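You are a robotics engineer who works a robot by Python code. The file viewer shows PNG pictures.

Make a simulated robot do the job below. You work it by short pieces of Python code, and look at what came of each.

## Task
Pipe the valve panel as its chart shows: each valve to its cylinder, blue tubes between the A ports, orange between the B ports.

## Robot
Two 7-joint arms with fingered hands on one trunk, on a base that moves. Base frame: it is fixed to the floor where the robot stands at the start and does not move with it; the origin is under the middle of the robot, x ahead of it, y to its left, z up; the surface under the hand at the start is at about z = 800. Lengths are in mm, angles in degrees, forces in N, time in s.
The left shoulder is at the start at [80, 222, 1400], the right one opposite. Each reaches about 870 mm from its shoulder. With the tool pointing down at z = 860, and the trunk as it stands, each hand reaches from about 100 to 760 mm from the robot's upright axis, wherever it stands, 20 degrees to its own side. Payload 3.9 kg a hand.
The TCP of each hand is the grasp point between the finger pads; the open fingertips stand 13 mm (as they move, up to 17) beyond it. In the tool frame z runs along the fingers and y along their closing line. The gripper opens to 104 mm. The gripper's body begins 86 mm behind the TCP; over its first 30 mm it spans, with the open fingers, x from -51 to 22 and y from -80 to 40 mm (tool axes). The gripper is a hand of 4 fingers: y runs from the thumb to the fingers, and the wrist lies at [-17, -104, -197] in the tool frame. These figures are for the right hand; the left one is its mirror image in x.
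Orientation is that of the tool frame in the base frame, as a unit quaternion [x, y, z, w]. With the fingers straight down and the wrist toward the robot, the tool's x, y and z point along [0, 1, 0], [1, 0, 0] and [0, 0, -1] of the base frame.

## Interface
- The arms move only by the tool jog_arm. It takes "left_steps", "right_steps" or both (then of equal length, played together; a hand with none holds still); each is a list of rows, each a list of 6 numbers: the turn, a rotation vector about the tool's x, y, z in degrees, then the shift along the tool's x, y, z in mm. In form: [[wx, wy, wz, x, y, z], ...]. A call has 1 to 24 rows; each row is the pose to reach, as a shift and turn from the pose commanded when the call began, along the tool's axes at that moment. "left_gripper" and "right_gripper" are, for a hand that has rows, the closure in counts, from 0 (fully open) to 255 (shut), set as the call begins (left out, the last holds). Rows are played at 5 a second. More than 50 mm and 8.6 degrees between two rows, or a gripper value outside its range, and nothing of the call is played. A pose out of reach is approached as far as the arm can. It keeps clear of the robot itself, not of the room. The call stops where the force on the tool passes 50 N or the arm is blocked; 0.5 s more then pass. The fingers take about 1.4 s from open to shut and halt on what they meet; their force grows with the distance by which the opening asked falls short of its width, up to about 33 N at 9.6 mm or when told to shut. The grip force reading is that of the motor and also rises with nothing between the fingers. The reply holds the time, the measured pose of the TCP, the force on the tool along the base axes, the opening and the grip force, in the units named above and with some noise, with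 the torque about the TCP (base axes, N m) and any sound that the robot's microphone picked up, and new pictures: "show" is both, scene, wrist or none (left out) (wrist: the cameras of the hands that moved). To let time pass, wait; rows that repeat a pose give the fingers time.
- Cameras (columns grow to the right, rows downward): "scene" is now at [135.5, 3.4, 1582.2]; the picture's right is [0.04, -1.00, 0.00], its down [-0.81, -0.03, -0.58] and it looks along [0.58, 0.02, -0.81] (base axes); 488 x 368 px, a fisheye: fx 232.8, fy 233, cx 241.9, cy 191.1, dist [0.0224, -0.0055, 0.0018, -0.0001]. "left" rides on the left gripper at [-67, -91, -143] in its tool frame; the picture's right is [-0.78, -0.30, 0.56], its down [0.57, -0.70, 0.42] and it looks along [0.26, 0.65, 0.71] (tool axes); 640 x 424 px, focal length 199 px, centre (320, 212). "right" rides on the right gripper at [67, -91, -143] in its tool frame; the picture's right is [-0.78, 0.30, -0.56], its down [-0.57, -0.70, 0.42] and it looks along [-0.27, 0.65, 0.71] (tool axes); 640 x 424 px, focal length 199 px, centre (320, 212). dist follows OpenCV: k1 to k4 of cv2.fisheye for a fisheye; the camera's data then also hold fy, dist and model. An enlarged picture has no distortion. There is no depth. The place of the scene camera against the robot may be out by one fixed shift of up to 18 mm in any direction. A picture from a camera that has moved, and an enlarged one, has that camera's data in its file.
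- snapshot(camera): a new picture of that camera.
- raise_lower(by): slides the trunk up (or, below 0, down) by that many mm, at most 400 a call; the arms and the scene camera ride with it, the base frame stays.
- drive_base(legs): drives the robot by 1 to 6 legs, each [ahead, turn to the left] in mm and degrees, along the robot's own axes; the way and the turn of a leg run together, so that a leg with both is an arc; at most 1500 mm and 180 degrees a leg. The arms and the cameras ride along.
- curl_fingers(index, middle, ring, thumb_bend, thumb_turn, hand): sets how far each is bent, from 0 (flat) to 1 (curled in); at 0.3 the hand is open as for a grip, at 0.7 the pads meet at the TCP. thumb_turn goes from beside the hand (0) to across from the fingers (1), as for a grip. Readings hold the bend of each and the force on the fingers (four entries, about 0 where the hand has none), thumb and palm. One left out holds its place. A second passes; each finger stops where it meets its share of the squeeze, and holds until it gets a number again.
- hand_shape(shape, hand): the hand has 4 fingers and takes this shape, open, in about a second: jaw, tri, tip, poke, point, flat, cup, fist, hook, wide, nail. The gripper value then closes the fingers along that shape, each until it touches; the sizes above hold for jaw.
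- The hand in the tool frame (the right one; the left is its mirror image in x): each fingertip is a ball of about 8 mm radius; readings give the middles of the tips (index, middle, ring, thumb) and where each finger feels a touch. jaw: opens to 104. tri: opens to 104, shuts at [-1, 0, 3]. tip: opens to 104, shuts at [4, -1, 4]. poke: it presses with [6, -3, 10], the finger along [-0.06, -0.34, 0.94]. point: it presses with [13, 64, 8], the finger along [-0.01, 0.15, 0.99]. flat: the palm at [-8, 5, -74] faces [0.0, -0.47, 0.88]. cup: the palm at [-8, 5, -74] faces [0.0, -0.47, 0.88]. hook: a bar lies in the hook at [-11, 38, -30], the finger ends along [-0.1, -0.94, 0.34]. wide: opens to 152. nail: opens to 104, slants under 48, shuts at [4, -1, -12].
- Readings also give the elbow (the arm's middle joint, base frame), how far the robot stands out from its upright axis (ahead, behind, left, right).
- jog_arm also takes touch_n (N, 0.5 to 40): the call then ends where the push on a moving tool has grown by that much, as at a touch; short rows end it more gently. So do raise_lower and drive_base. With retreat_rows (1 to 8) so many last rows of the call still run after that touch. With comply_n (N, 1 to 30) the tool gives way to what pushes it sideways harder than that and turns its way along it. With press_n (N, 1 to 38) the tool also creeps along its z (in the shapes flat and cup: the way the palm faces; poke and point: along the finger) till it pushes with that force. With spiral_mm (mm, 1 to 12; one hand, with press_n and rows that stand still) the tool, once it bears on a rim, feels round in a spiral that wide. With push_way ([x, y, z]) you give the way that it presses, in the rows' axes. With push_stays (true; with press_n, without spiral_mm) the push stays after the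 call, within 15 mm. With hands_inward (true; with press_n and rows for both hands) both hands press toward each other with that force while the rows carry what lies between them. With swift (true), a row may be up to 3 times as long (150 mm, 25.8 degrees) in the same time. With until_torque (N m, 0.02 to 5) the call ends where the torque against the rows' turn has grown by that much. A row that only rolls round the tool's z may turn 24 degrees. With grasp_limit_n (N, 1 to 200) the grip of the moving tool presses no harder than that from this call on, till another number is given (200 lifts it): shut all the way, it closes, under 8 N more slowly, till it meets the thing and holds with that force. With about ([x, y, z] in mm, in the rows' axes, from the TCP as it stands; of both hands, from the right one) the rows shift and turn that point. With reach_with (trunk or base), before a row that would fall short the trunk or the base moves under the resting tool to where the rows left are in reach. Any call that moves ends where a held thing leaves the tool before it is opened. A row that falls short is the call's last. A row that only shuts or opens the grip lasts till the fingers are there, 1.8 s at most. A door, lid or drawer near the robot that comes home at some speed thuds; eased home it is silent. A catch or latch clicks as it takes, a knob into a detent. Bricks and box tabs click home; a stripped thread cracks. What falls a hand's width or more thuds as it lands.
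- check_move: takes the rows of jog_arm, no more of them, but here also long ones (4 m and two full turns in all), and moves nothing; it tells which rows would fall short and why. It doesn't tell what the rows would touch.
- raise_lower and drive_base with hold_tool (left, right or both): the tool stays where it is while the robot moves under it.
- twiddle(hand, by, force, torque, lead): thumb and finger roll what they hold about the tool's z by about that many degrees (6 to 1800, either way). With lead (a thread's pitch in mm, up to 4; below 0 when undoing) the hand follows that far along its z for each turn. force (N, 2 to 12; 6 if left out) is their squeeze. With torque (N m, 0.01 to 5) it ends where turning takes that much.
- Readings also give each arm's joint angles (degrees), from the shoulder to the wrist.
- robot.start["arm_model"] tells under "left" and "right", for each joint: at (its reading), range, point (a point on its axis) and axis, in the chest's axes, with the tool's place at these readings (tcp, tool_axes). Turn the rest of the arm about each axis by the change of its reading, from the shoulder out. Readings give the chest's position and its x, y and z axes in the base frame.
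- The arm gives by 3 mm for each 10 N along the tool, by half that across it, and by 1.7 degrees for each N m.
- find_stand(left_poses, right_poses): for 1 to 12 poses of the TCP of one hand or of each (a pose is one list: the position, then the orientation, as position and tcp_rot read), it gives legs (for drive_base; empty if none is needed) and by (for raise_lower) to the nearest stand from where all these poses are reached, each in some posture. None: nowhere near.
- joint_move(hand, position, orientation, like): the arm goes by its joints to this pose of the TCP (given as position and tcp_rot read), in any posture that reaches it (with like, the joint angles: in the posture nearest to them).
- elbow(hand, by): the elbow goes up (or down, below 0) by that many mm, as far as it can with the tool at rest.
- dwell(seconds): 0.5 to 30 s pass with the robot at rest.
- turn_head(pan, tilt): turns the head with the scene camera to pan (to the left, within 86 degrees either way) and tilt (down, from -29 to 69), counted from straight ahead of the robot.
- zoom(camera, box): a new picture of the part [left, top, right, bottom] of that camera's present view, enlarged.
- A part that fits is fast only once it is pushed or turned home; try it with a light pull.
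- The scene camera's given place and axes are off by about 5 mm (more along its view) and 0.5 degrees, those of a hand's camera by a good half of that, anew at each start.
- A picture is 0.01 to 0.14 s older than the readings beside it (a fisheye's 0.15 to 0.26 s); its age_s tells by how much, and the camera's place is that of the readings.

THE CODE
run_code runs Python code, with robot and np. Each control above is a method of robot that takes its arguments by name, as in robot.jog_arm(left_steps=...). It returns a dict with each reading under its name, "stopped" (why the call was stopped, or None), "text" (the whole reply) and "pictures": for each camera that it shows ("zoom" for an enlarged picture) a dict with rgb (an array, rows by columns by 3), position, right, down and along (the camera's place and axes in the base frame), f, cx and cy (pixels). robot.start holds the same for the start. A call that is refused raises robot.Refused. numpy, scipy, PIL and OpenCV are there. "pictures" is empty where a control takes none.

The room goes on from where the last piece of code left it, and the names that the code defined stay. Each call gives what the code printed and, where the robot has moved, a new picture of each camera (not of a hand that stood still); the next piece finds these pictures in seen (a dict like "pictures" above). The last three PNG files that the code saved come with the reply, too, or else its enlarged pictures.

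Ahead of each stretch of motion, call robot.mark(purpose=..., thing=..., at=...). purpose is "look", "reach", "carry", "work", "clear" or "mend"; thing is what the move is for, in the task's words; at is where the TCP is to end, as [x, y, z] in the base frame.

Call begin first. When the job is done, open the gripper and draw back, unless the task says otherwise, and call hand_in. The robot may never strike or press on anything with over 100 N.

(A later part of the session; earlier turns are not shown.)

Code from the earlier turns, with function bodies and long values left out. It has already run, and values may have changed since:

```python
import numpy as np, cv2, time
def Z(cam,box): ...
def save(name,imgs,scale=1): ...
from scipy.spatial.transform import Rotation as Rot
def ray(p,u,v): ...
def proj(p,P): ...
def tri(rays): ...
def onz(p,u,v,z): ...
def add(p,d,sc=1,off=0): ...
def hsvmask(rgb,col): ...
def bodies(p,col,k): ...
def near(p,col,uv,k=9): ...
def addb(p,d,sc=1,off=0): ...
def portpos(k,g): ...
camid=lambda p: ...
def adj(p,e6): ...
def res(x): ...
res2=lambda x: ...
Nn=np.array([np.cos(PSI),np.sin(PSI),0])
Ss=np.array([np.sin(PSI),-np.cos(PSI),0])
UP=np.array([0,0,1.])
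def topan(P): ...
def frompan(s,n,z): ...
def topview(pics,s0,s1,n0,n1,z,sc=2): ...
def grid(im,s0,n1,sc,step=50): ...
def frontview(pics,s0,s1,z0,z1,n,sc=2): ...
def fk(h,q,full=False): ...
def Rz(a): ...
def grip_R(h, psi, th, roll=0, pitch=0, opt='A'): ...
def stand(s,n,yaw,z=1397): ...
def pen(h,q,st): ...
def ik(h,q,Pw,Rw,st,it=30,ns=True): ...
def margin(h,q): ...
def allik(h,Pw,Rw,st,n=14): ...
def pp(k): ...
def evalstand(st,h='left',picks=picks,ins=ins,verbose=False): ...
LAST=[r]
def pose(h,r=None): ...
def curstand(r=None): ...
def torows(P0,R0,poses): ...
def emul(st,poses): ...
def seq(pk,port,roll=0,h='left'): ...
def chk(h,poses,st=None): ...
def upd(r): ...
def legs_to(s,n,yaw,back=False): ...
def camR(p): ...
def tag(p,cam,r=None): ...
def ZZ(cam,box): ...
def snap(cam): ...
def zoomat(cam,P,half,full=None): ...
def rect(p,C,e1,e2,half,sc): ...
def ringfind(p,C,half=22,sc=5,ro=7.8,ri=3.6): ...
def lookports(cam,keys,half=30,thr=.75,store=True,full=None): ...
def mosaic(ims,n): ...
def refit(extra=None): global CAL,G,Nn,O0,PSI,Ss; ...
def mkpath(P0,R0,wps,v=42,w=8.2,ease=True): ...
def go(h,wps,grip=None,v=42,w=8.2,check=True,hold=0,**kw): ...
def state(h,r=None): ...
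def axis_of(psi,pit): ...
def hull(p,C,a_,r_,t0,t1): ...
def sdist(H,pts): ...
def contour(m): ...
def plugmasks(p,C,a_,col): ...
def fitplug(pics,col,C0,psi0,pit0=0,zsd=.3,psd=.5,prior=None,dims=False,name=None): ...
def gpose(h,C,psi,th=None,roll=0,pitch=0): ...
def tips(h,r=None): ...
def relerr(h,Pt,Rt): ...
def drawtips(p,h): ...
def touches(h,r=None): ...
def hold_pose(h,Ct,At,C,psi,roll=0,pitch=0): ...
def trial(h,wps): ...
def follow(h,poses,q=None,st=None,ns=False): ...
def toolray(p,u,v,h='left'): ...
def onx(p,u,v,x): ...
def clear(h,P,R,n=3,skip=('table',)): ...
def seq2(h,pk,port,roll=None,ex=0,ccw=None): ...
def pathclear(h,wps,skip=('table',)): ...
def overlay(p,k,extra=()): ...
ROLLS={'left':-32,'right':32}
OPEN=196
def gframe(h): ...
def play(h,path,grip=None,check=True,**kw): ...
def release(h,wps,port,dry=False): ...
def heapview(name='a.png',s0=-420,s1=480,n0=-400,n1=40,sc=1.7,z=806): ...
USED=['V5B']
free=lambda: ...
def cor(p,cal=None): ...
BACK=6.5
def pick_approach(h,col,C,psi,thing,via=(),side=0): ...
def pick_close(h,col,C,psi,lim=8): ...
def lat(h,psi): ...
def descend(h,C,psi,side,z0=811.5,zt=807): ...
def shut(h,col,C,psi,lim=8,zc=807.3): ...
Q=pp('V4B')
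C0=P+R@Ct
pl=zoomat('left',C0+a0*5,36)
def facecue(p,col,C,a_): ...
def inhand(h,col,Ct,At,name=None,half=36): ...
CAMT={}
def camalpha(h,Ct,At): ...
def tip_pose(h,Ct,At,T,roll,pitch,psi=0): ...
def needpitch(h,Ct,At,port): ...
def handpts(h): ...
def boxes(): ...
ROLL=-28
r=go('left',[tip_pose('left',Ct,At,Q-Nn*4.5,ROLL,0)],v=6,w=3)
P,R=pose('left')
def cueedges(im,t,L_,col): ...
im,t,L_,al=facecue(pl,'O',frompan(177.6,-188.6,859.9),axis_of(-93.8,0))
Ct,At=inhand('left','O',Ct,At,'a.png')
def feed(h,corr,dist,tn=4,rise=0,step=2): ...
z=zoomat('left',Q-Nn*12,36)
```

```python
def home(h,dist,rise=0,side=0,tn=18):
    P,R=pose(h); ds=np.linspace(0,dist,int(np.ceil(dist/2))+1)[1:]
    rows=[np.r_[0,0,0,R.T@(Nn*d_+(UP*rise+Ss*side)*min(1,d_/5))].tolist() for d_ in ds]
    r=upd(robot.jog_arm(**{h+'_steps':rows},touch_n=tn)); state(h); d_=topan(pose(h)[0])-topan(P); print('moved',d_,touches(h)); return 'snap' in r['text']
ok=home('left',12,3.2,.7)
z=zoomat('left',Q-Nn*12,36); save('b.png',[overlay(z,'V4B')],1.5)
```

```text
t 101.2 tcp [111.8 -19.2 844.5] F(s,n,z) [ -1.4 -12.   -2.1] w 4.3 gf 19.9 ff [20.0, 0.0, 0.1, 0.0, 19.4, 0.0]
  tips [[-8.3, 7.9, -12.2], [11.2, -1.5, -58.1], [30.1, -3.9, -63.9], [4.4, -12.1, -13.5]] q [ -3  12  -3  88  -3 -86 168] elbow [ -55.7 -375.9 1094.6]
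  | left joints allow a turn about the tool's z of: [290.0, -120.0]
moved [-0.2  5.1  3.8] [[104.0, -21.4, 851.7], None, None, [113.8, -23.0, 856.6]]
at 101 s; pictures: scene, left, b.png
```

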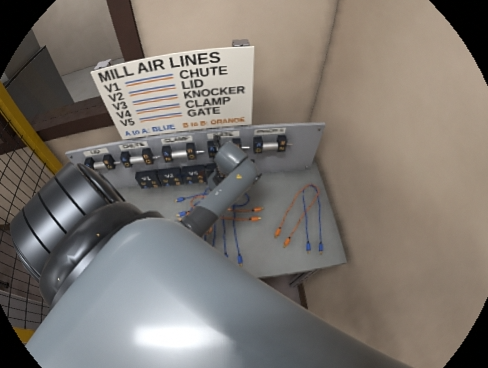

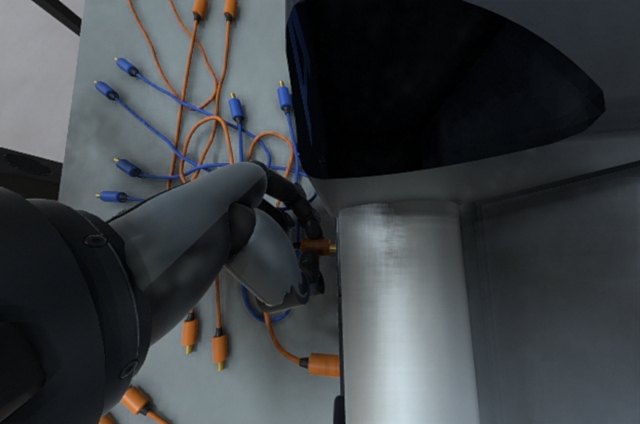

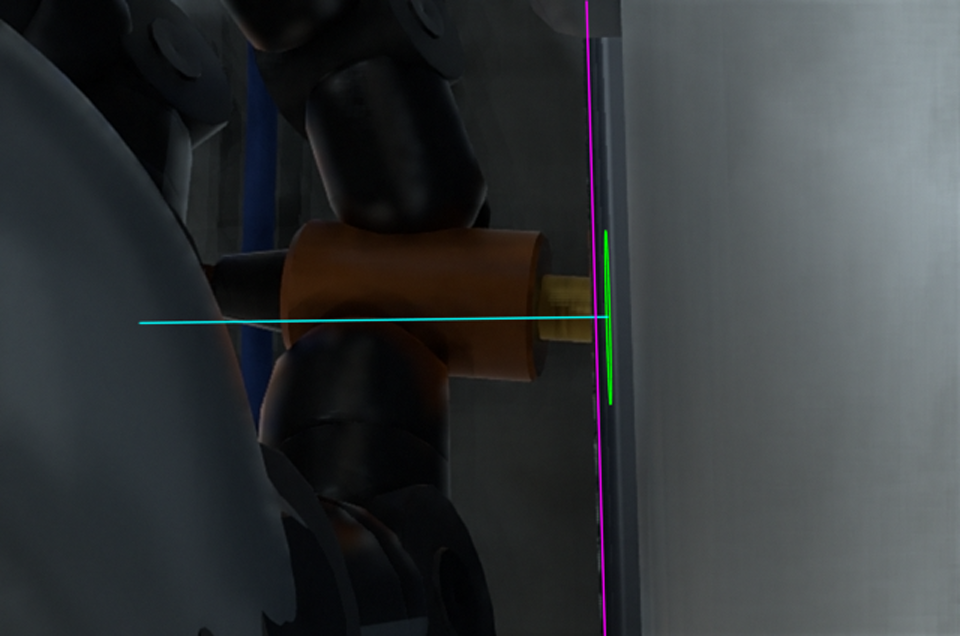

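```python
P,R=pose('left'); print(topan(P+R@CAMT['left']['position']),clear('left',P,R))
ok=home('left',6,0,1,tn=12)
P,R=pose('left'); print(topan(P+R@CAMT['left']['position']),clear('left',P,R))
z=zoomat('left',Q-Nn*12,36); save('b.png',[overlay(z,'V4B')],1.5)
```

```text
[  97.8    0.9 1024. ] [(4.3, 'thip', 'valves'), (9.0, 'cam', 'GAA'), (10.1, 'cam', 'board')]
t 102.1 tcp [112.3 -16.4 842.1] F(s,n,z) [ -2.  -18.1  -3. ] w 4.5 gf 19.7 ff [21.1, 0.0, 0.0, 0.0, 21.4, 0.0]
  tips [[-8.3, 7.9, -12.2], [11.2, -1.5, -58.1], [30.1, -3.9, -63.9], [4.5, -11.0, -14.7]] q [ -2  12  -3  87  -3 -86 168] elbow [ -53.8 -372.6 1095. ]
  | left joints allow a turn about the tool's z of: [290.0, -120.0]
moved [ 0.5  2.8 -2.4] [[103.3, -18.4, 849.3], None, None, [114.1, -22.3, 854.2]]
[  98.1    3.8 1021.6] [(1.4, 'thip', 'valves'), (6.6, 'cam', 'GAA'), (7.3, 'cam', 'board')]
at 102 s; pictures: scene, b.png
```

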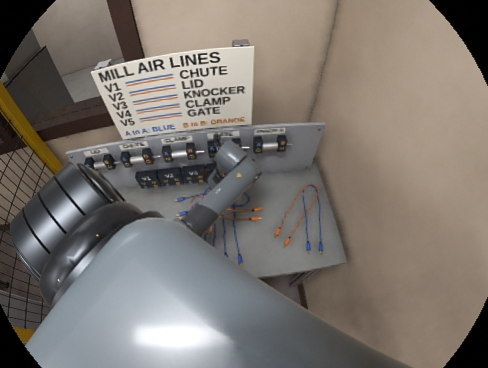

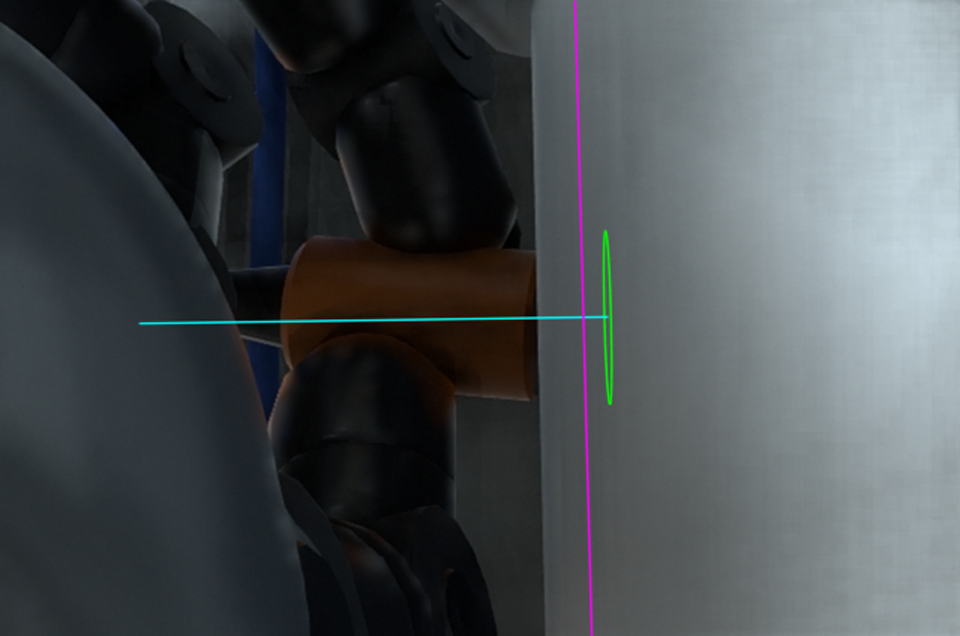

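```python
robot.mark(purpose='work',thing='orange tube plug into V4 B',at=(Q-Nn*18).tolist())
def nudge(h,d_,n=2,**kw):
    P,R=pose(h); v_=Ss*d_[0]+Nn*d_[1]+UP*d_[2]
    r=upd(robot.jog_arm(**{h+'_steps':[np.r_[0,0,0,R.T@v_*(i+1)/n].tolist() for i in range(n)]},**kw)); state(h); print('moved',topan(pose(h)[0])-topan(P),touches(h)); return r
r=nudge('left',(2,-8,2.5),3)
z=zoomat('left',Q-Nn*12,36); im=overlay(z,'V4B'); save('b.png',[np.clip(255*(im/255.)**.6,0,255).astype(np.uint8)],1.5)
P,R=pose('left'); print(topan(P+R@CAMT['left']['position']))
```

```text
t 102.9 tcp [113.  -16.4 844.9] F(s,n,z) [-3.2 -5.5 -4. ] w 3.7 gf 20.1 ff [23.7, 0.1, 0.0, 0.0, 22.4, 0.1]
  tips [[-7.8, 7.9, -11.3], [11.2, -1.5, -58.1], [30.1, -3.9, -63.9], [4.5, -11.0, -14.7]] q [ -2  11  -3  88  -4 -86 168] elbow [ -52.2 -376.7 1095.8]
  | left joints allow a turn about the tool's z of: [290.0, -120.0]
moved [ 0.7 -0.1  2.8] [[103.7, -18.2, 851.3], None, None, [114.9, -21.4, 858.1]]
[  98.9    3.  1024.5]
at 103 s; pictures: scene, b.png
```

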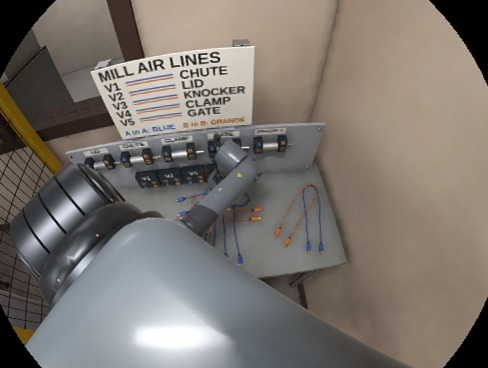

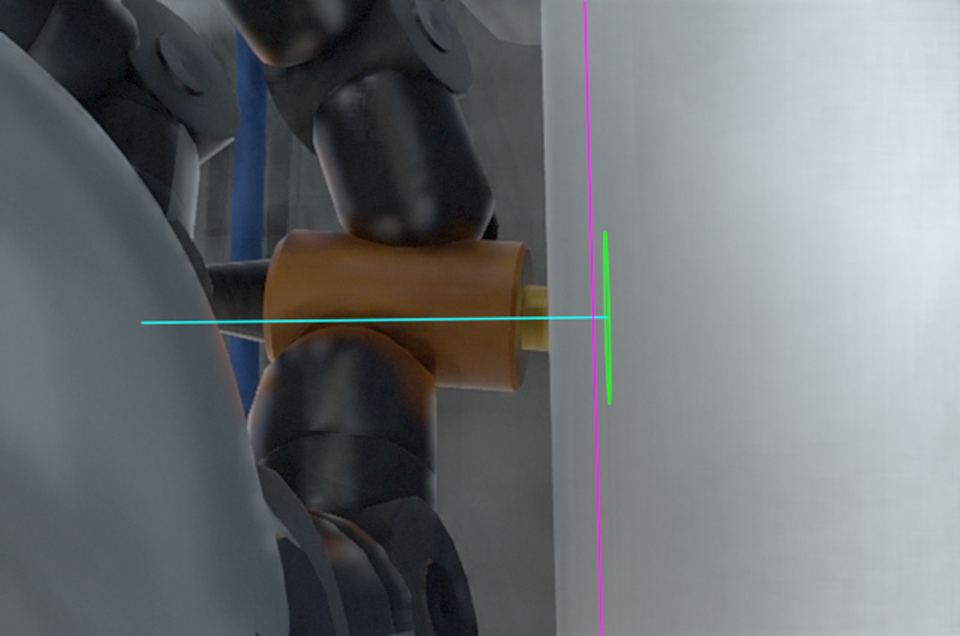

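```python
def pivot(h,about,yaw=0,pitch=0,d_=(0,0,0),n=2,**kw):
    P,R=pose(h); out=[]
    for i in range(1,n+1):
        M=Rot.from_rotvec((UP*np.radians(yaw)+Ss*np.radians(pitch))*i/n).as_matrix()
        out.append((about+M@(P-about)+(Ss*d_[0]+Nn*d_[1]+UP*d_[2])*i/n,M@R))
    r=upd(robot.jog_arm(**{h+'_steps':torows(P,R,out)},**kw)); state(h); print('moved',topan(pose(h)[0])-topan(P),touches(h)); return r
def peek(h,port,name='b.png'):
    z=zoomat(h,pp(port)-Nn*12,36); im=overlay(z,port); save(name,[np.clip(255*(im/255.)**.6,0,255).astype(np.uint8)],1.5)
    P,R=pose(h); print('cam',topan(P+R@CAMT[h]['position']),clear(h,P,R))
r=pivot('left',Q,4,0,(-1.3,0,-1.5))
peek('left','V4B')
```

```text
t 103.5 tcp [115.2 -16.  844.8] F(s,n,z) [-4.1 -5.4 -2.1] w 3.8 gf 20.8 ff [24.0, 0.0, 0.0, 0.1, 21.5, 0.0]
  tips [[-7.8, 7.9, -11.3], [11.2, -1.5, -58.1], [30.1, -3.9, -63.9], [4.5, -11.0, -14.7]] q [ -1  10  -2  87  -4 -87 171] elbow [ -48.5 -374.4 1095.4]
  | left joints allow a turn about the tool's z of: [300.0, -40.0]
moved [ 2.2  0.4 -0.1] [[106.6, -17.9, 851.3], None, None, [117.2, -20.5, 857.0]]
cam [  98.4    2.6 1024.2] [(-0.5, 'thip', 'valves'), (8.6, 'cam', 'board'), (9.3, 'cam', 'GAA')]
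at 104 s; pictures: scene, left, b.png
```

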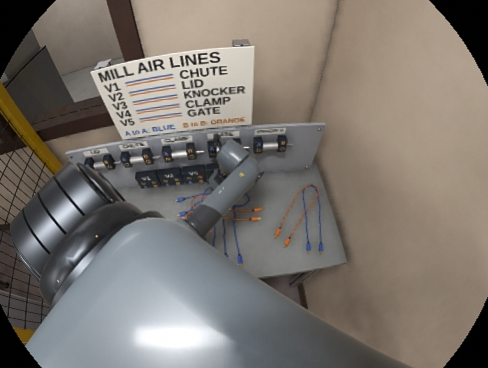

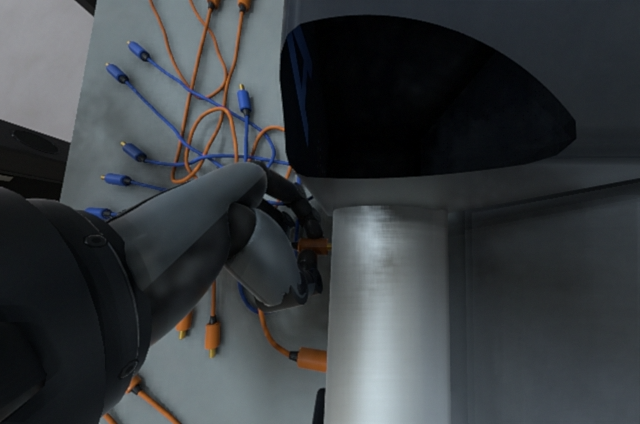

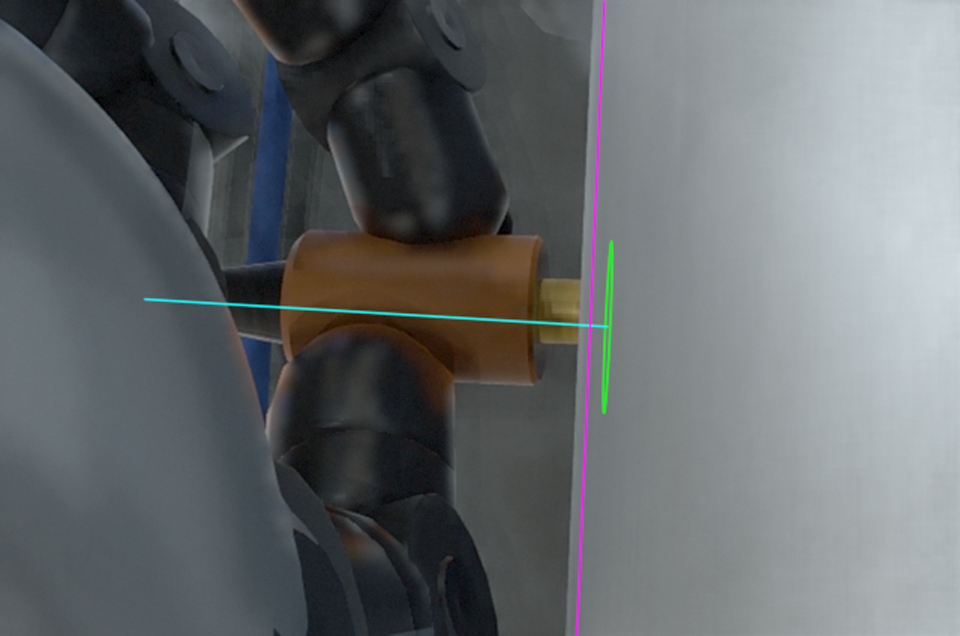

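```python
ok=home('left',12,0,-2,tn=18)
peek('left','V4B')
```

```text
t 105.3 tcp [112.3 -10.4 845.3] F(s,n,z) [ -1.2 -15.7  -0.6] w 3.9 gf 20.2 ff [21.7, 0.0, 0.1, 0.0, 21.5, 0.0]
  tips [[-8.0, 8.3, -11.7], [11.2, -1.5, -58.1], [30.1, -3.9, -63.9], [4.5, -11.0, -14.7]] q [  0  10  -2  86  -4 -87 171] elbow [ -43.6 -369.9 1093. ]
  | left joints allow a turn about the tool's z of: [290.0, -120.0]
  | heard: snap
moved [-2.9  5.7  0.5] [[103.9, -13.6, 851.8], None, None, [114.8, -15.7, 857.4]]
cam [  95.6    8.6 1024.7] [(-6.2, 'thip', 'valves'), (2.6, 'cam', 'board'), (9.5, 'cam', 'GAA')]
at 105 s; pictures: scene, left, b.png
```

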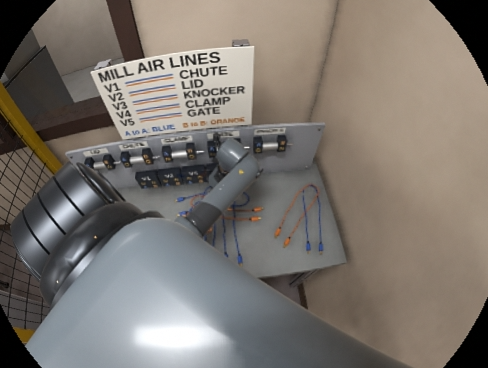

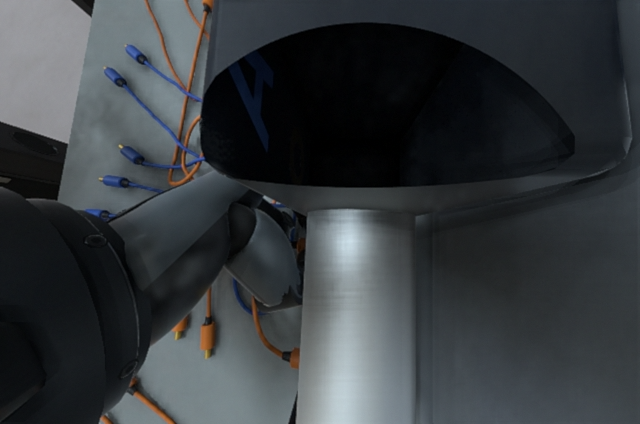

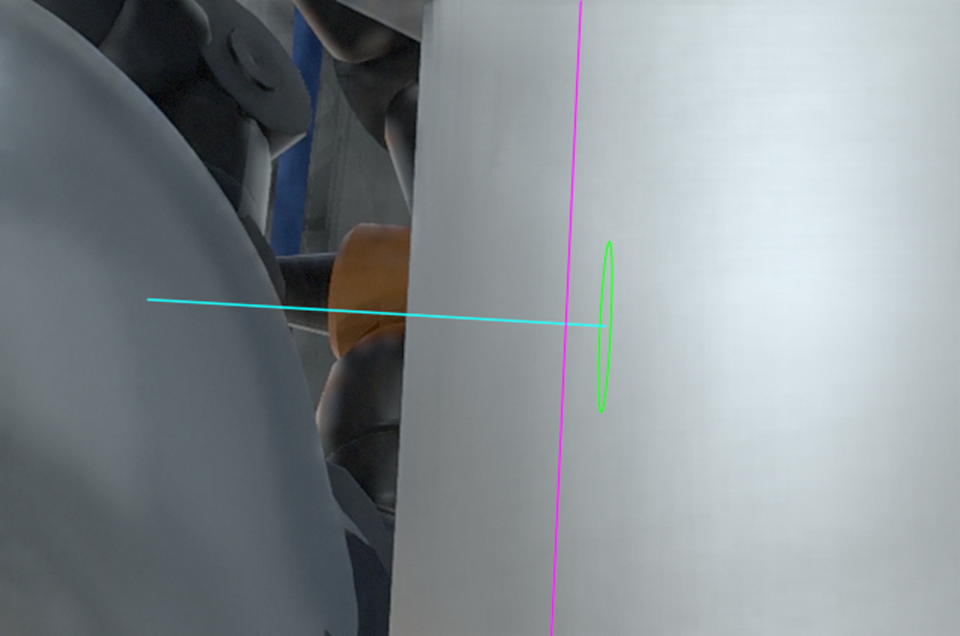

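```python
def pulltest(h):
    P,R=pose(h); F=np.array(LAST[0][h+'_ft_force']); d_=Nn*((F@Nn)*.58-2.2)+(F-Nn*(F@Nn))*.35
    r=upd(robot.jog_arm(**{h+'_steps':[np.r_[0,0,0,R.T@d_*k].tolist() for k in(.6,1)]}))
    F=np.array(r[h+'_ft_force']); m=topan(pose(h)[0])-topan(P); print('pull: F',np.array([F@Ss,F@Nn,F[2]]),'moved',m,[l for l in r['text'].split('\n') if 'heard' in l]); return m[1]>-5.5
def release(h,wps,port,dry=False,up=22):
    P,R=pose(h); vc=R@(CAMT[h]['position']-gframe(h)[1]); vc-=Nn*(vc@Nn); vc/=np.linalg.norm(vc); u_=-R[:,2]; u_=u_-Nn*(u_@Nn); u_/=np.linalg.norm(u_)
    robot.mark(purpose='clear',thing='plug in '+port,at=wps[-1][0].tolist())
    path=[(P,R)]+mkpath(P,R,[(P+u_*up*.7-Nn*9,R),(P+u_*up*1.4-Nn*42,R)]+wps)
    print('clear',min(clear(h,p,R_,1)[0] for p,R_ in path[2:]),len(path))
    if dry: k=int(np.ceil(len(path)/24)); return chk(h,path[::-1][::k][::-1])
    return play(h,path,grip=OPEN)
def hover(h,C,psi,hgt=45,along=-BACK,side=0): return gpose(h,C+UP*hgt+axis_of(psi,0)*along+lat(h,psi)*(side-hgt*.42),psi)
if pulltest('left'):
    USED.append('V4B')
    C0=frompan(133,-305,807)
    r=release('left',[gpose('left',frompan(130,-190,905),-90),hover('left',C0,-178,40,-20,6)],'V4 B'); state('left')
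    C,psi,pit,cst=fitplug([zoomat('left',C0,40)],'B',C0,-178,name='a.png'); print(topan(C),psi,cst)
    save('b.png',[zoomat('scene',frompan(130,-60,830),45)],1.5)
```

```text
pull: F [-0.7  1.9 -0.8] moved [ 0.2 -1.6 -1. ] []
clear (40.4, 'thip', 'plugV4B') 27
CHECK: left hand would fall short: row 14 (row 14: the arm would meet the robot's body; short by 9.0 mm and 188.0 degrees; another posture of the arm reaches the last pose; with reach_with the robot looks for a place from which the rows are in reach)
Traceback (most recent call last):
  File "code59", line 17, in <module>
    r=release('left',[gpose('left',frompan(130,-190,905),-90),hover('left',C0,-178,40,-20,6)],'V4 B'); state('left')
  File "code59", line 12, in release
    return play(h,path,grip=OPEN)
  File "code42", line 10, in play
    if c_!='ok': print('CHECK:',c_); raise RuntimeError('not in reach')
                                     ^^^^^^^^^^^^^^^^^^^^^^^^^^^^^^^^^^
RuntimeError: not in reach
at 106 s; pictures: scene
```

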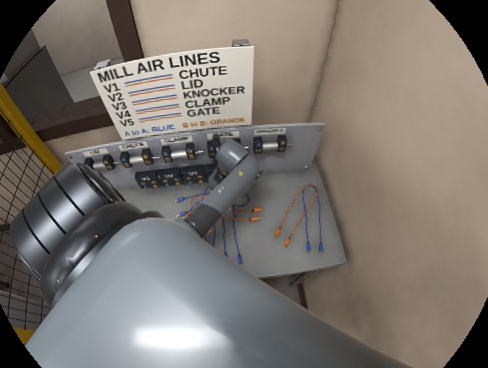

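```python
def torows(P0,R0,poses):
    out=[]; prev=np.zeros(3)
    for P,R in poses:
        v_=np.degrees(Rot.from_matrix(R0.T@R).as_rotvec()); n_=np.linalg.norm(v_)
        if n_>90:
            alt=v_*(n_-360)/n_
            if np.linalg.norm(alt-prev)<np.linalg.norm(v_-prev): v_=alt
        prev=v_; out.append(np.r_[v_,R0.T@(P-P0)].tolist())
    return out
r=release('left',[gpose('left',frompan(130,-190,905),-90),hover('left',C0,-178,40,-20,6)],'V4 B'); state('left')
C,psi,pit,cst=fitplug([zoomat('left',C0,40)],'B',C0,-178,name='a.png'); print(topan(C),psi,cst)
save('b.png',[zoomat('scene',frompan(130,-60,830),45)],1.5)
```

```text
clear (40.4, 'thip', 'plugV4B') 27
t 113.3 tcp [ 122.8 -284.5  831.4] F(s,n,z) [-0.6 -0.3  0.3] w 25.3 gf 0.1 ff [0.0, 0.0, 0.0, 0.0, 0.0, 0.0]
  tips [[-8.3, 18.7, -12.2], [11.2, -2.7, -45.7], [28.8, -6.9, -53.7], [-0.3, -21.2, -13.0]] q [ -3  74 -68 107 -22   0  88] elbow [-223.7 -242.2 1269.9]
  | left joints allow a turn about the tool's z of: [300.0, -150.0]
[ 134.8 -307.2  807. ] -177.97128865830675 2.5765057353938365
at 113 s; pictures: scene, left, a.png, b.png
```

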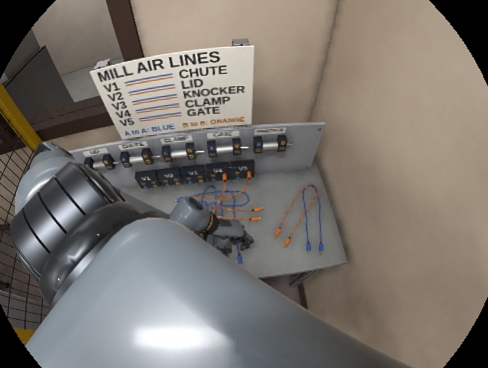

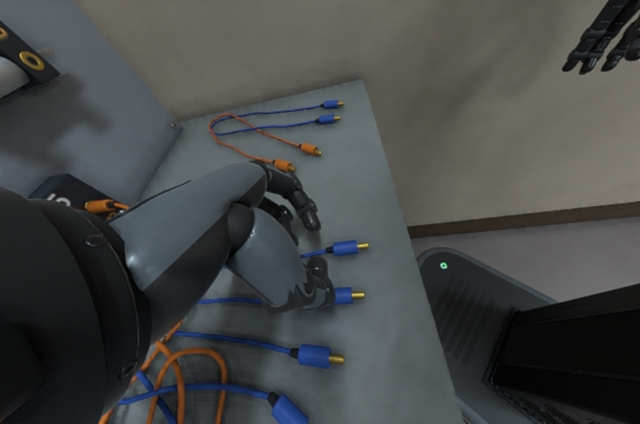

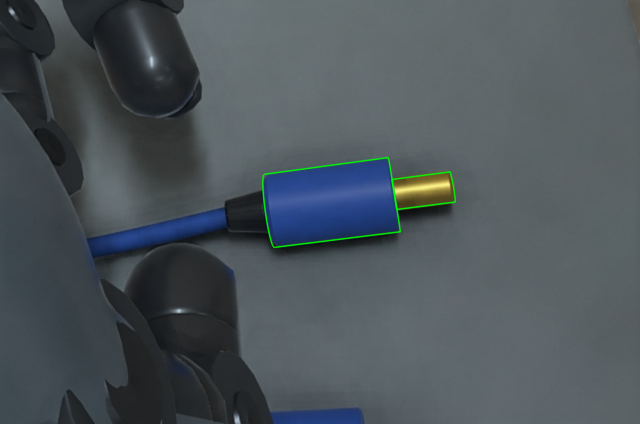

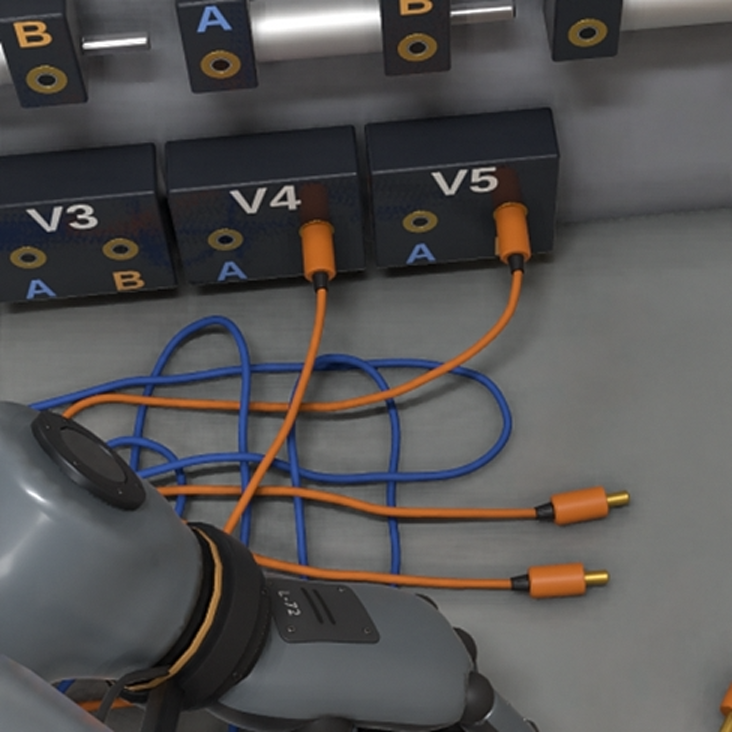

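```python
TH=25
def at(h,C,psi,al,l_,z): return gpose(h,np.r_[(C+axis_of(psi,0)*al+lat(h,psi)*l_)[:2],z+C[2]-807],psi)
def report(h,C,psi):
    T=tips(h); print('tips z',T[[0,3],2].round(1),'lat',((T[[0,3]]-C)@lat(h,psi)).round(1),'along',((T[[0,3]]-C)@axis_of(psi,0)).round(1),touches(h),LAST[0][h+'_finger forces'])
robot.mark(purpose='reach',thing='blue tube plug for V5 A',at=C.tolist())
r=go('left',[at('left',C,psi,-24,7.5,826),at('left',C,psi,-24,7.5,811.5)],v=12,touch_n=5); report('left',C,psi)
save('a.png',[zoomat('left',C+lat('left',psi)*-20,70)])
if not r['stopped']:
    r=play('left',[at('left',C,psi,*x) for x in((-24,3,811.3),(-23,-2,811.3),(-18,-2,811.3),(-12,0,811.3),(-BACK-.5,1,811.3))],check=False,touch_n=6); report('left',C,psi)
    save('b.png',[zoomat('left',C+lat('left',psi)*-20,70)])
```

```text
tips z [811.8 812.8] lat [ 29.4 -11.2] along [-25.1 -21.8] None [0.0, 0.0, 0.0, 0.0, 0.0, 0.0]
tips z [810.1 811.1] lat [ 21.4 -19.1] along [-6.6 -3.2] None [0.0, 0.0, 0.1, 0.1, 0.0, 0.0]
at 117 s; pictures: scene, left, a.png, b.png
```

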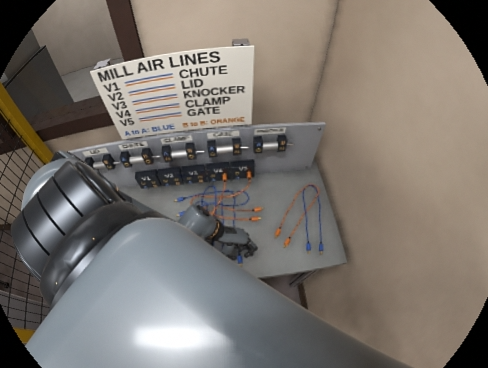

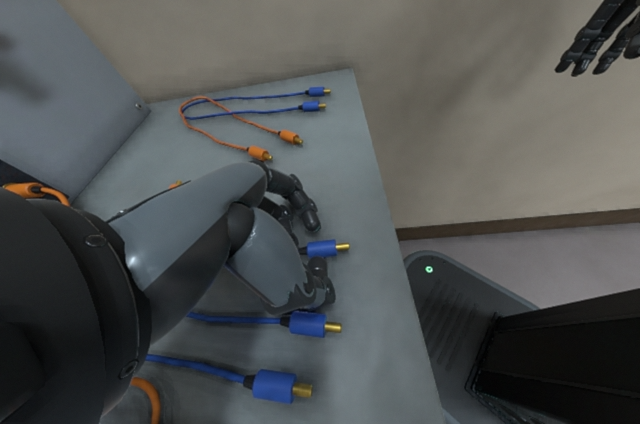

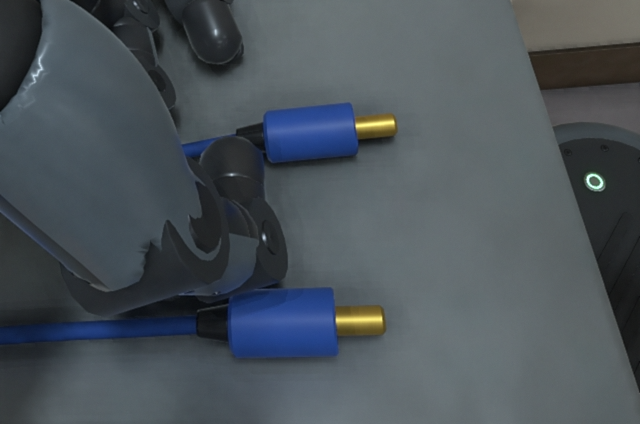

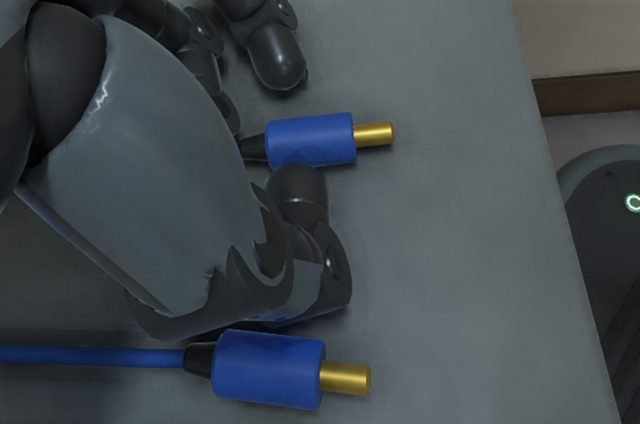

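```python
BACK=7
def settle(h,C,psi,side=0):
    T=tips(h)[[0,3]].mean(0); P,R=pose(h); a_=axis_of(psi,0); l_=lat(h,psi)
    d_=a_*(-BACK-(T-C)@a_)+l_*(side-(T-C)@l_); dz=T[2]-(C[2]+.5)+3.5; n=max(2,int(np.ceil(dz/2)))
    r=play(h,[(P+d_-UP*dz*(i+.3)/(n+.3),R) for i in range(n+1)],check=False,touch_n=3); report(h,C,psi)
    return tips(h)[[0,3],2].max()-(C[2]-807)
if settle('left',C,psi,1)<810.8: Ct,At,C,psi=shut('left','B',C,psi)
```

```text
STOPPED: stopped in row 4 (left hand): the force on the tool changed by as much as was asked; the commanded pose now lies on the row's line, as far along as the tool got
tips z [807.3 808.3] lat [ 22.3 -18.3] along [-9.6 -6.2] [[158.1, -294.9, 798.5], None, None, None] [0.8, 0.1, 0.0, 0.1, 0.1, 0.0]
t 120.0 tcp [ 134.5 -299.   794.3] F(s,n,z) [-0.6 -0.9  3.4] w 10.1 gf 8.1 ff [4.2, 0.0, 0.1, 0.0, 6.5, 0.0]
  tips [[-7.9, 9.1, -12.3], [11.4, -3.1, -48.3], [30.4, -5.2, -56.9], [-1.0, -14.5, -13.6]] q [  1  66 -73  98 -19   3  87] elbow [-203.8 -242.  1236.8]
  | left joints allow a turn about the tool's z of: [300.0, -160.0]
[[139.1, -297.8, 808.1], None, None, [125.7, -298.1, 805.3]]
plug [ 136.7 -305.3  807.3] -179.4 9.7
[-11.5  -1.   -8.9] [-0.857, -0.29, 0.427]
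at 120 s; pictures: scene, left, b.png
```

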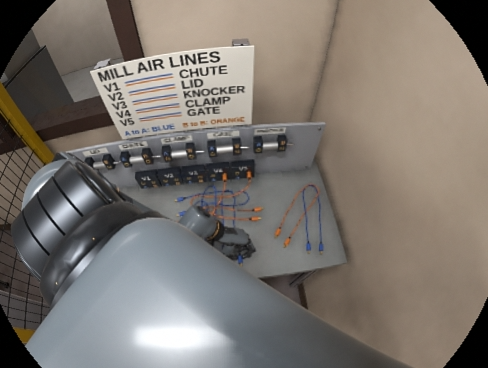

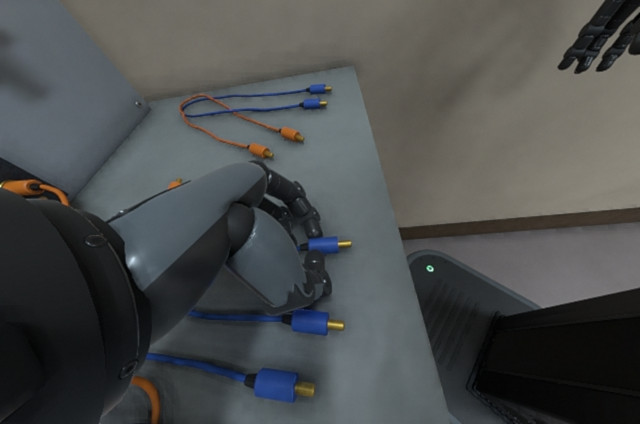

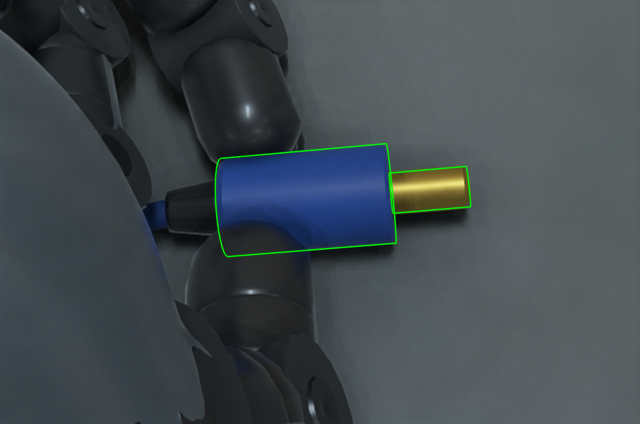

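```python
def carry(h,col,Ct,At,port,via,thing,roll=None,lift=18,gap=6,v=36,dry=False,lim=12,yaw=1.5):
    roll=ROLLS[h] if roll is None else roll; Q=pp(port); pit=needpitch(h,Ct,At,port); P,R=pose(h); yaw*=(1 if h=='left' else -1)
    wps=([(P+UP*lift,R)] if lift else [])+[hold_pose(h,Ct,At,frompan(s,n,z),ps,roll*k,pit*k) for s,n,z,ps,k in via]+[tip_pose(h,Ct,At,Q-Nn*26,roll,pit,yaw),tip_pose(h,Ct,At,Q-Nn*gap,roll,pit,yaw)]
    path=mkpath(P,R,wps,v); print('pitch',round(pit,1),'rows',len(path),'clear',min(clear(h,p,R_,1)[0] for p,R_ in path),'seated',clear(h,*hold_pose(h,Ct,At,Q-Nn*11.5,yaw,roll,pit),3))
    full=path+[hold_pose(h,Ct,At,Q-Nn*5,yaw*3,roll,pit)]; k=int(np.ceil(len(full)/24)); c_=chk(h,full[::-1][::k][::-1])
    if dry or c_!='ok': print(c_); return None
    robot.mark(purpose='carry',thing=thing,at=path[-1][0].tolist())
    r=play(h,path,grip=255,check=False,grasp_limit_n=lim); state(h); return r
def aim(h,col,Ct,At,port):
    Ct,At=inhand(h,col,Ct,At,'a.png'); P,R=pose(h); z=zoomat(h,pp(port)-Nn*14,36); im,t,L_,al=facecue(z,col,P+R@Ct,R@At)
    g_=lambda a_: np.clip(255*(np.clip(a_,0,255)/255.)**.6,0,255).astype(np.uint8)
    c_=cv2.resize(g_(im)[:,::2],None,fx=2.34,fy=2.34,interpolation=cv2.INTER_CUBIC)
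    save('a.png',[g_(overlay(z,port)),c_],1.3)
    print('port',topan(pp(port)),'touch',touches(h)); return Ct,At
ROLLS={'left':-33,'right':33}
Ct[2]+=1.2
r=carry('left','B',Ct,At,'V5A',[(145,-380,840,-165,0),(185,-365,862,-120,.1),(195,-230,880,-60,.5),(168,-105,872,-18,.9)],'blue tube plug to V5 A')
if r and not r['stopped']: Ct,At=aim('left','B',Ct,At,'V5A')
```

```text
pitch 0 rows 26 clear (9.3, 'thip', 'plugV5B') seated [(-4.9, 'ixpip', 'plugV4B'), (3.9, 'thip', 'valves'), (6.5, 'cam', 'board')]
t 126.3 tcp [168.9 -37.  848.4] F(s,n,z) [0.4 0.4 0.7] w 5.8 gf 5.1 ff [6.8, 0.1, 0.0, 0.0, 5.9, 0.0]
  tips [[-7.6, 8.3, -10.9], [10.3, -2.2, -57.1], [30.1, -5.5, -63.4], [-1.0, -14.8, -13.1]] q [ -1   6  -4  90  -4 -85 166] elbow [ -29.5 -391.1 1091. ]
  | left joints allow a turn about the tool's z of: [300.0, -40.0]
inhand: C [163.4 -27.8 859.5] psi 2.2 pit 2.7 cost 22.1 tip [162.5  -5.1 860.6] Ct [-12.5  -5.4  -7.2] d 0.60 alpha 4.4 (was 2.2) pinch at -9.6
port [159.1   0.  855.1] touch [[158.6, -37.1, 855.7], None, None, [169.4, -37.6, 862.7]]
at 126 s; pictures: scene, left, a.png
```

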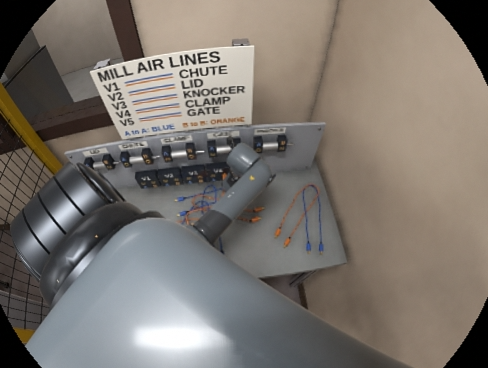

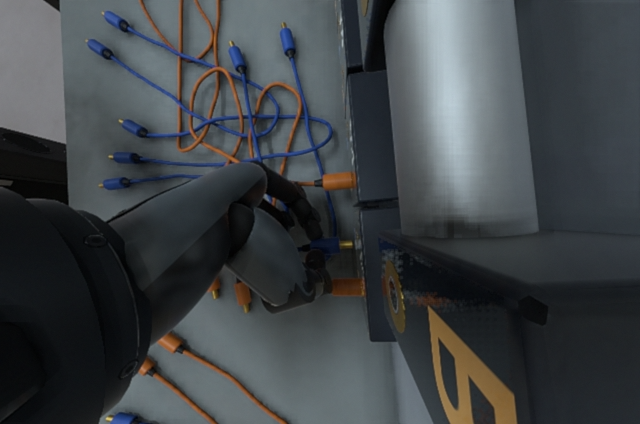

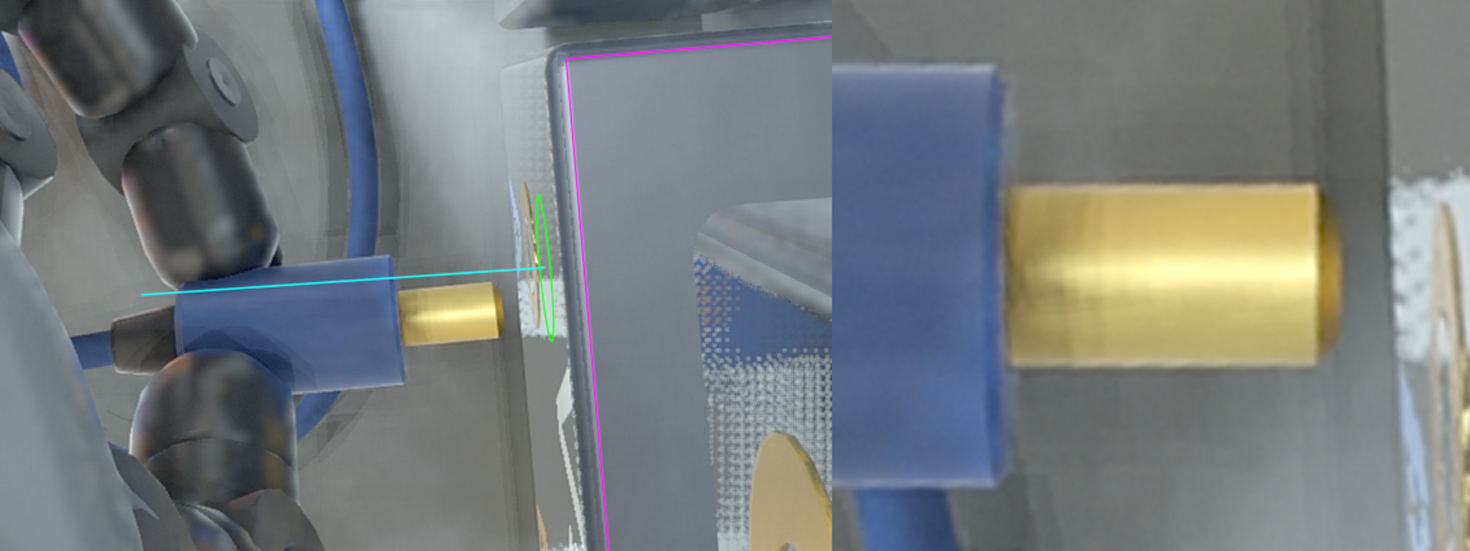

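```python
def play(h,path,grip=None,check=True,**kw):
    if check:
        k=int(np.ceil(len(path)/24)); c_=chk(h,path[::-1][::k][::-1])
        if c_!='ok': print('CHECK:',c_); raise RuntimeError('not in reach')
    k=int(np.ceil(len(path)/24)); m=int(np.ceil(len(path)/k)); P0,R0=pose(h)
    for i in range(0,len(path),m):
        a_={h+'_steps':torows(P0,R0,path[i:i+m])}
        if grip is not None: a_[h+'_gripper']=int(grip)
        r=upd(robot.jog_arm(**a_,**kw)); P0,R0=path[i:i+m][-1]
        if r['stopped']: break
    return r
def setalpha(h,Ct,At,al):
    piv=Ct-At*7; v_=CAMT[h]['position']-Ct; l_=np.cross(At,v_); l_/=np.linalg.norm(l_)
    for i in range(3):
        At=Rot.from_rotvec(l_*np.radians(al-camalpha(h,Ct,At))*.9).apply(At); Ct=piv+At*7
    return Ct,At
Ct,At=setalpha('left',Ct,At,2.3); Q=pp('V5A'); OFF=-Ss*1.2-Nn*1.4
r=go('left',[tip_pose('left',Ct,At,Q+OFF-Nn*3.5,-27,0,2)],v=5,w=3); state('left')
Ct,At=aim('left','B',Ct,At,'V5A')
```

```text
t 127.6 tcp [161.7 -36.5 842.8] F(s,n,z) [ 0.8  0.7 -0.2] w 5.9 gf 5.3 ff [6.4, 0.0, 0.1, 0.1, 5.8, 0.0]
  tips [[-8.5, 8.4, -12.0], [11.7, -1.9, -56.0], [30.1, -5.5, -63.4], [-0.1, -14.4, -13.3]] q [  1   6  -5  86  -7 -89 168] elbow [ -22.9 -375.8 1092.4]
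  | left joints allow a turn about the tool's z of: [290.0, -30.0]
inhand: C [159.5 -28.3 854. ] psi -0.3 pit 0.9 cost 20.9 tip [159.6  -5.6 854.3] Ct [-10.5  -6.6  -6.6] d 0.48 alpha 3.5 (was 2.9) pinch at -8.5
port [159.1   0.  855.1] touch [[153.2, -36.6, 851.1], None, None, [164.4, -37.0, 856.6]]
at 128 s; pictures: scene, left, a.png
```

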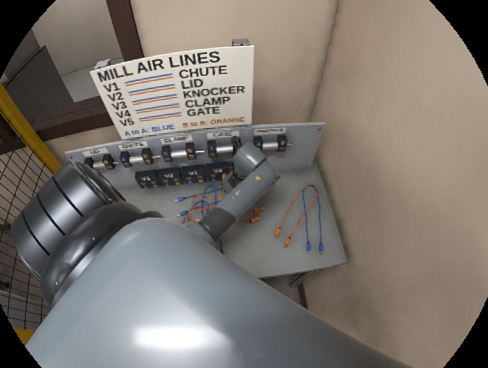

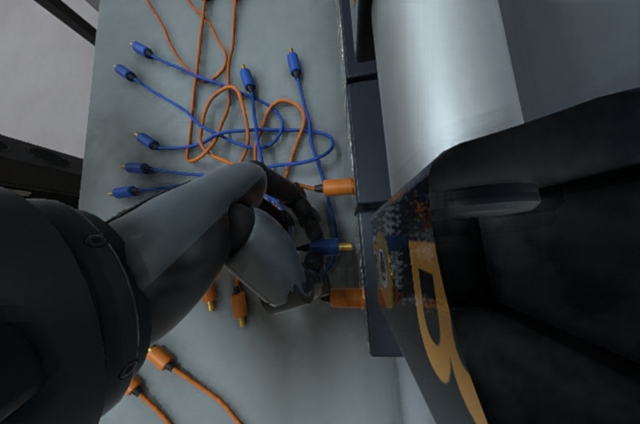

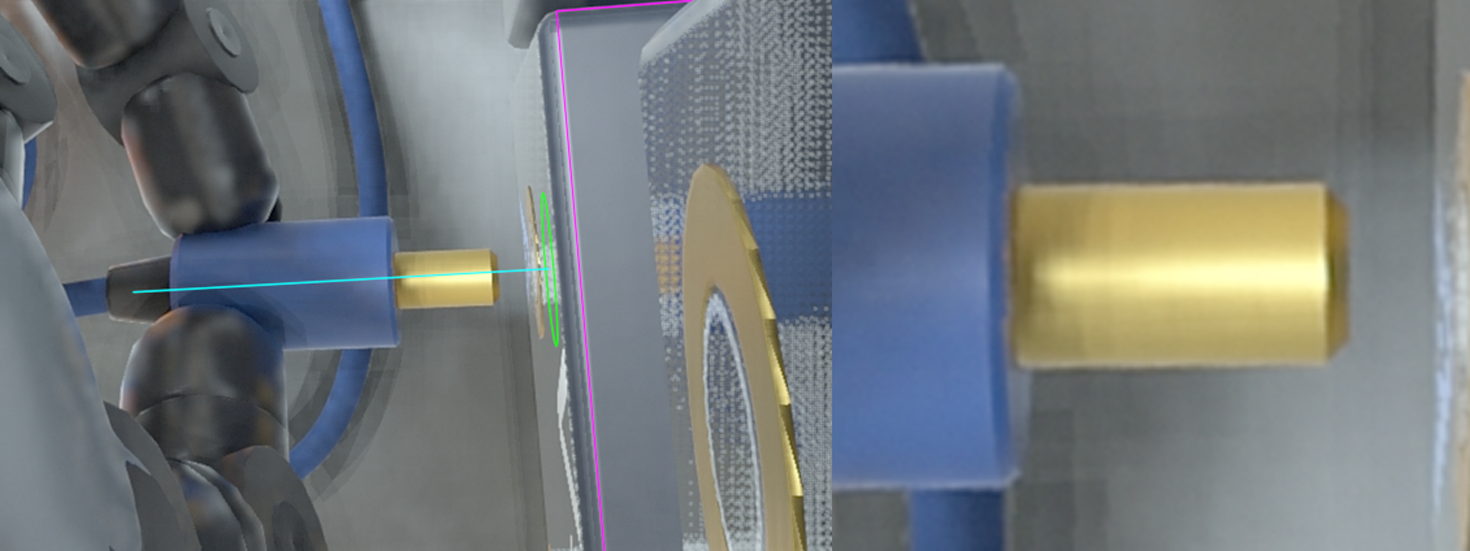

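```python
def feed(h,corr,dist,tn=4,rise=0,step=2.5):
    P,R=pose(h); ds=np.linspace(0,dist,int(np.ceil(dist/step))+1)[1:]; corr=Ss*corr[0]+UP*corr[1]
    rows=[np.r_[0,0,0,R.T@corr].tolist()]*(1 if np.linalg.norm(corr)>.8 else 0)+[np.r_[0,0,0,R.T@(corr+Nn*d_+UP*rise*d_/dist)].tolist() for d_ in ds]
    r=upd(robot.jog_arm(**{h+'_steps':rows},touch_n=tn)); state(h); d_=topan(pose(h)[0])-topan(P); print('moved',d_,touches(h)); return d_
robot.mark(purpose='work',thing='blue tube plug into V5 A',at=(Q-Nn*18).tolist())
d_=feed('left',(-1.5,.6),10)
peek('left','V5A')
```

```text
STOPPED: stopped in row 5 (left hand): the force on the tool changed by as much as was asked; the commanded pose now lies on the row's line, as far along as the tool got
t 129.3 tcp [161.2 -32.5 843. ] F(s,n,z) [ 0.3 -1.4 -0.2] w 4.2 gf 10.6 ff [10.4, 0.0, 0.0, 0.1, 10.0, 0.0]
  tips [[-7.5, 8.4, -11.4], [11.6, -2.8, -57.0], [30.1, -5.5, -63.4], [0.9, -15.3, -12.5]] q [  2   7  -5  85  -7 -89 168] elbow [ -23.4 -373.8 1092.5]
  | left joints allow a turn about the tool's z of: [290.0, -40.0]
  | stopped in row 5 (left hand): the force on the tool changed by as much as was asked; the commanded pose now lies on the row's line, as far along as the tool got
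moved [-0.5  4.   0.2] [[152.9, -32.5, 849.8], None, None, [165.2, -32.7, 854.7]]
cam [ 149.8   -6.4 1021.9] [(6.0, 'thip', 'plugV5B'), (7.1, 'cam', 'GAB'), (9.5, 'ixpip', 'plugV4B')]
at 129 s; pictures: scene, left, b.png
```

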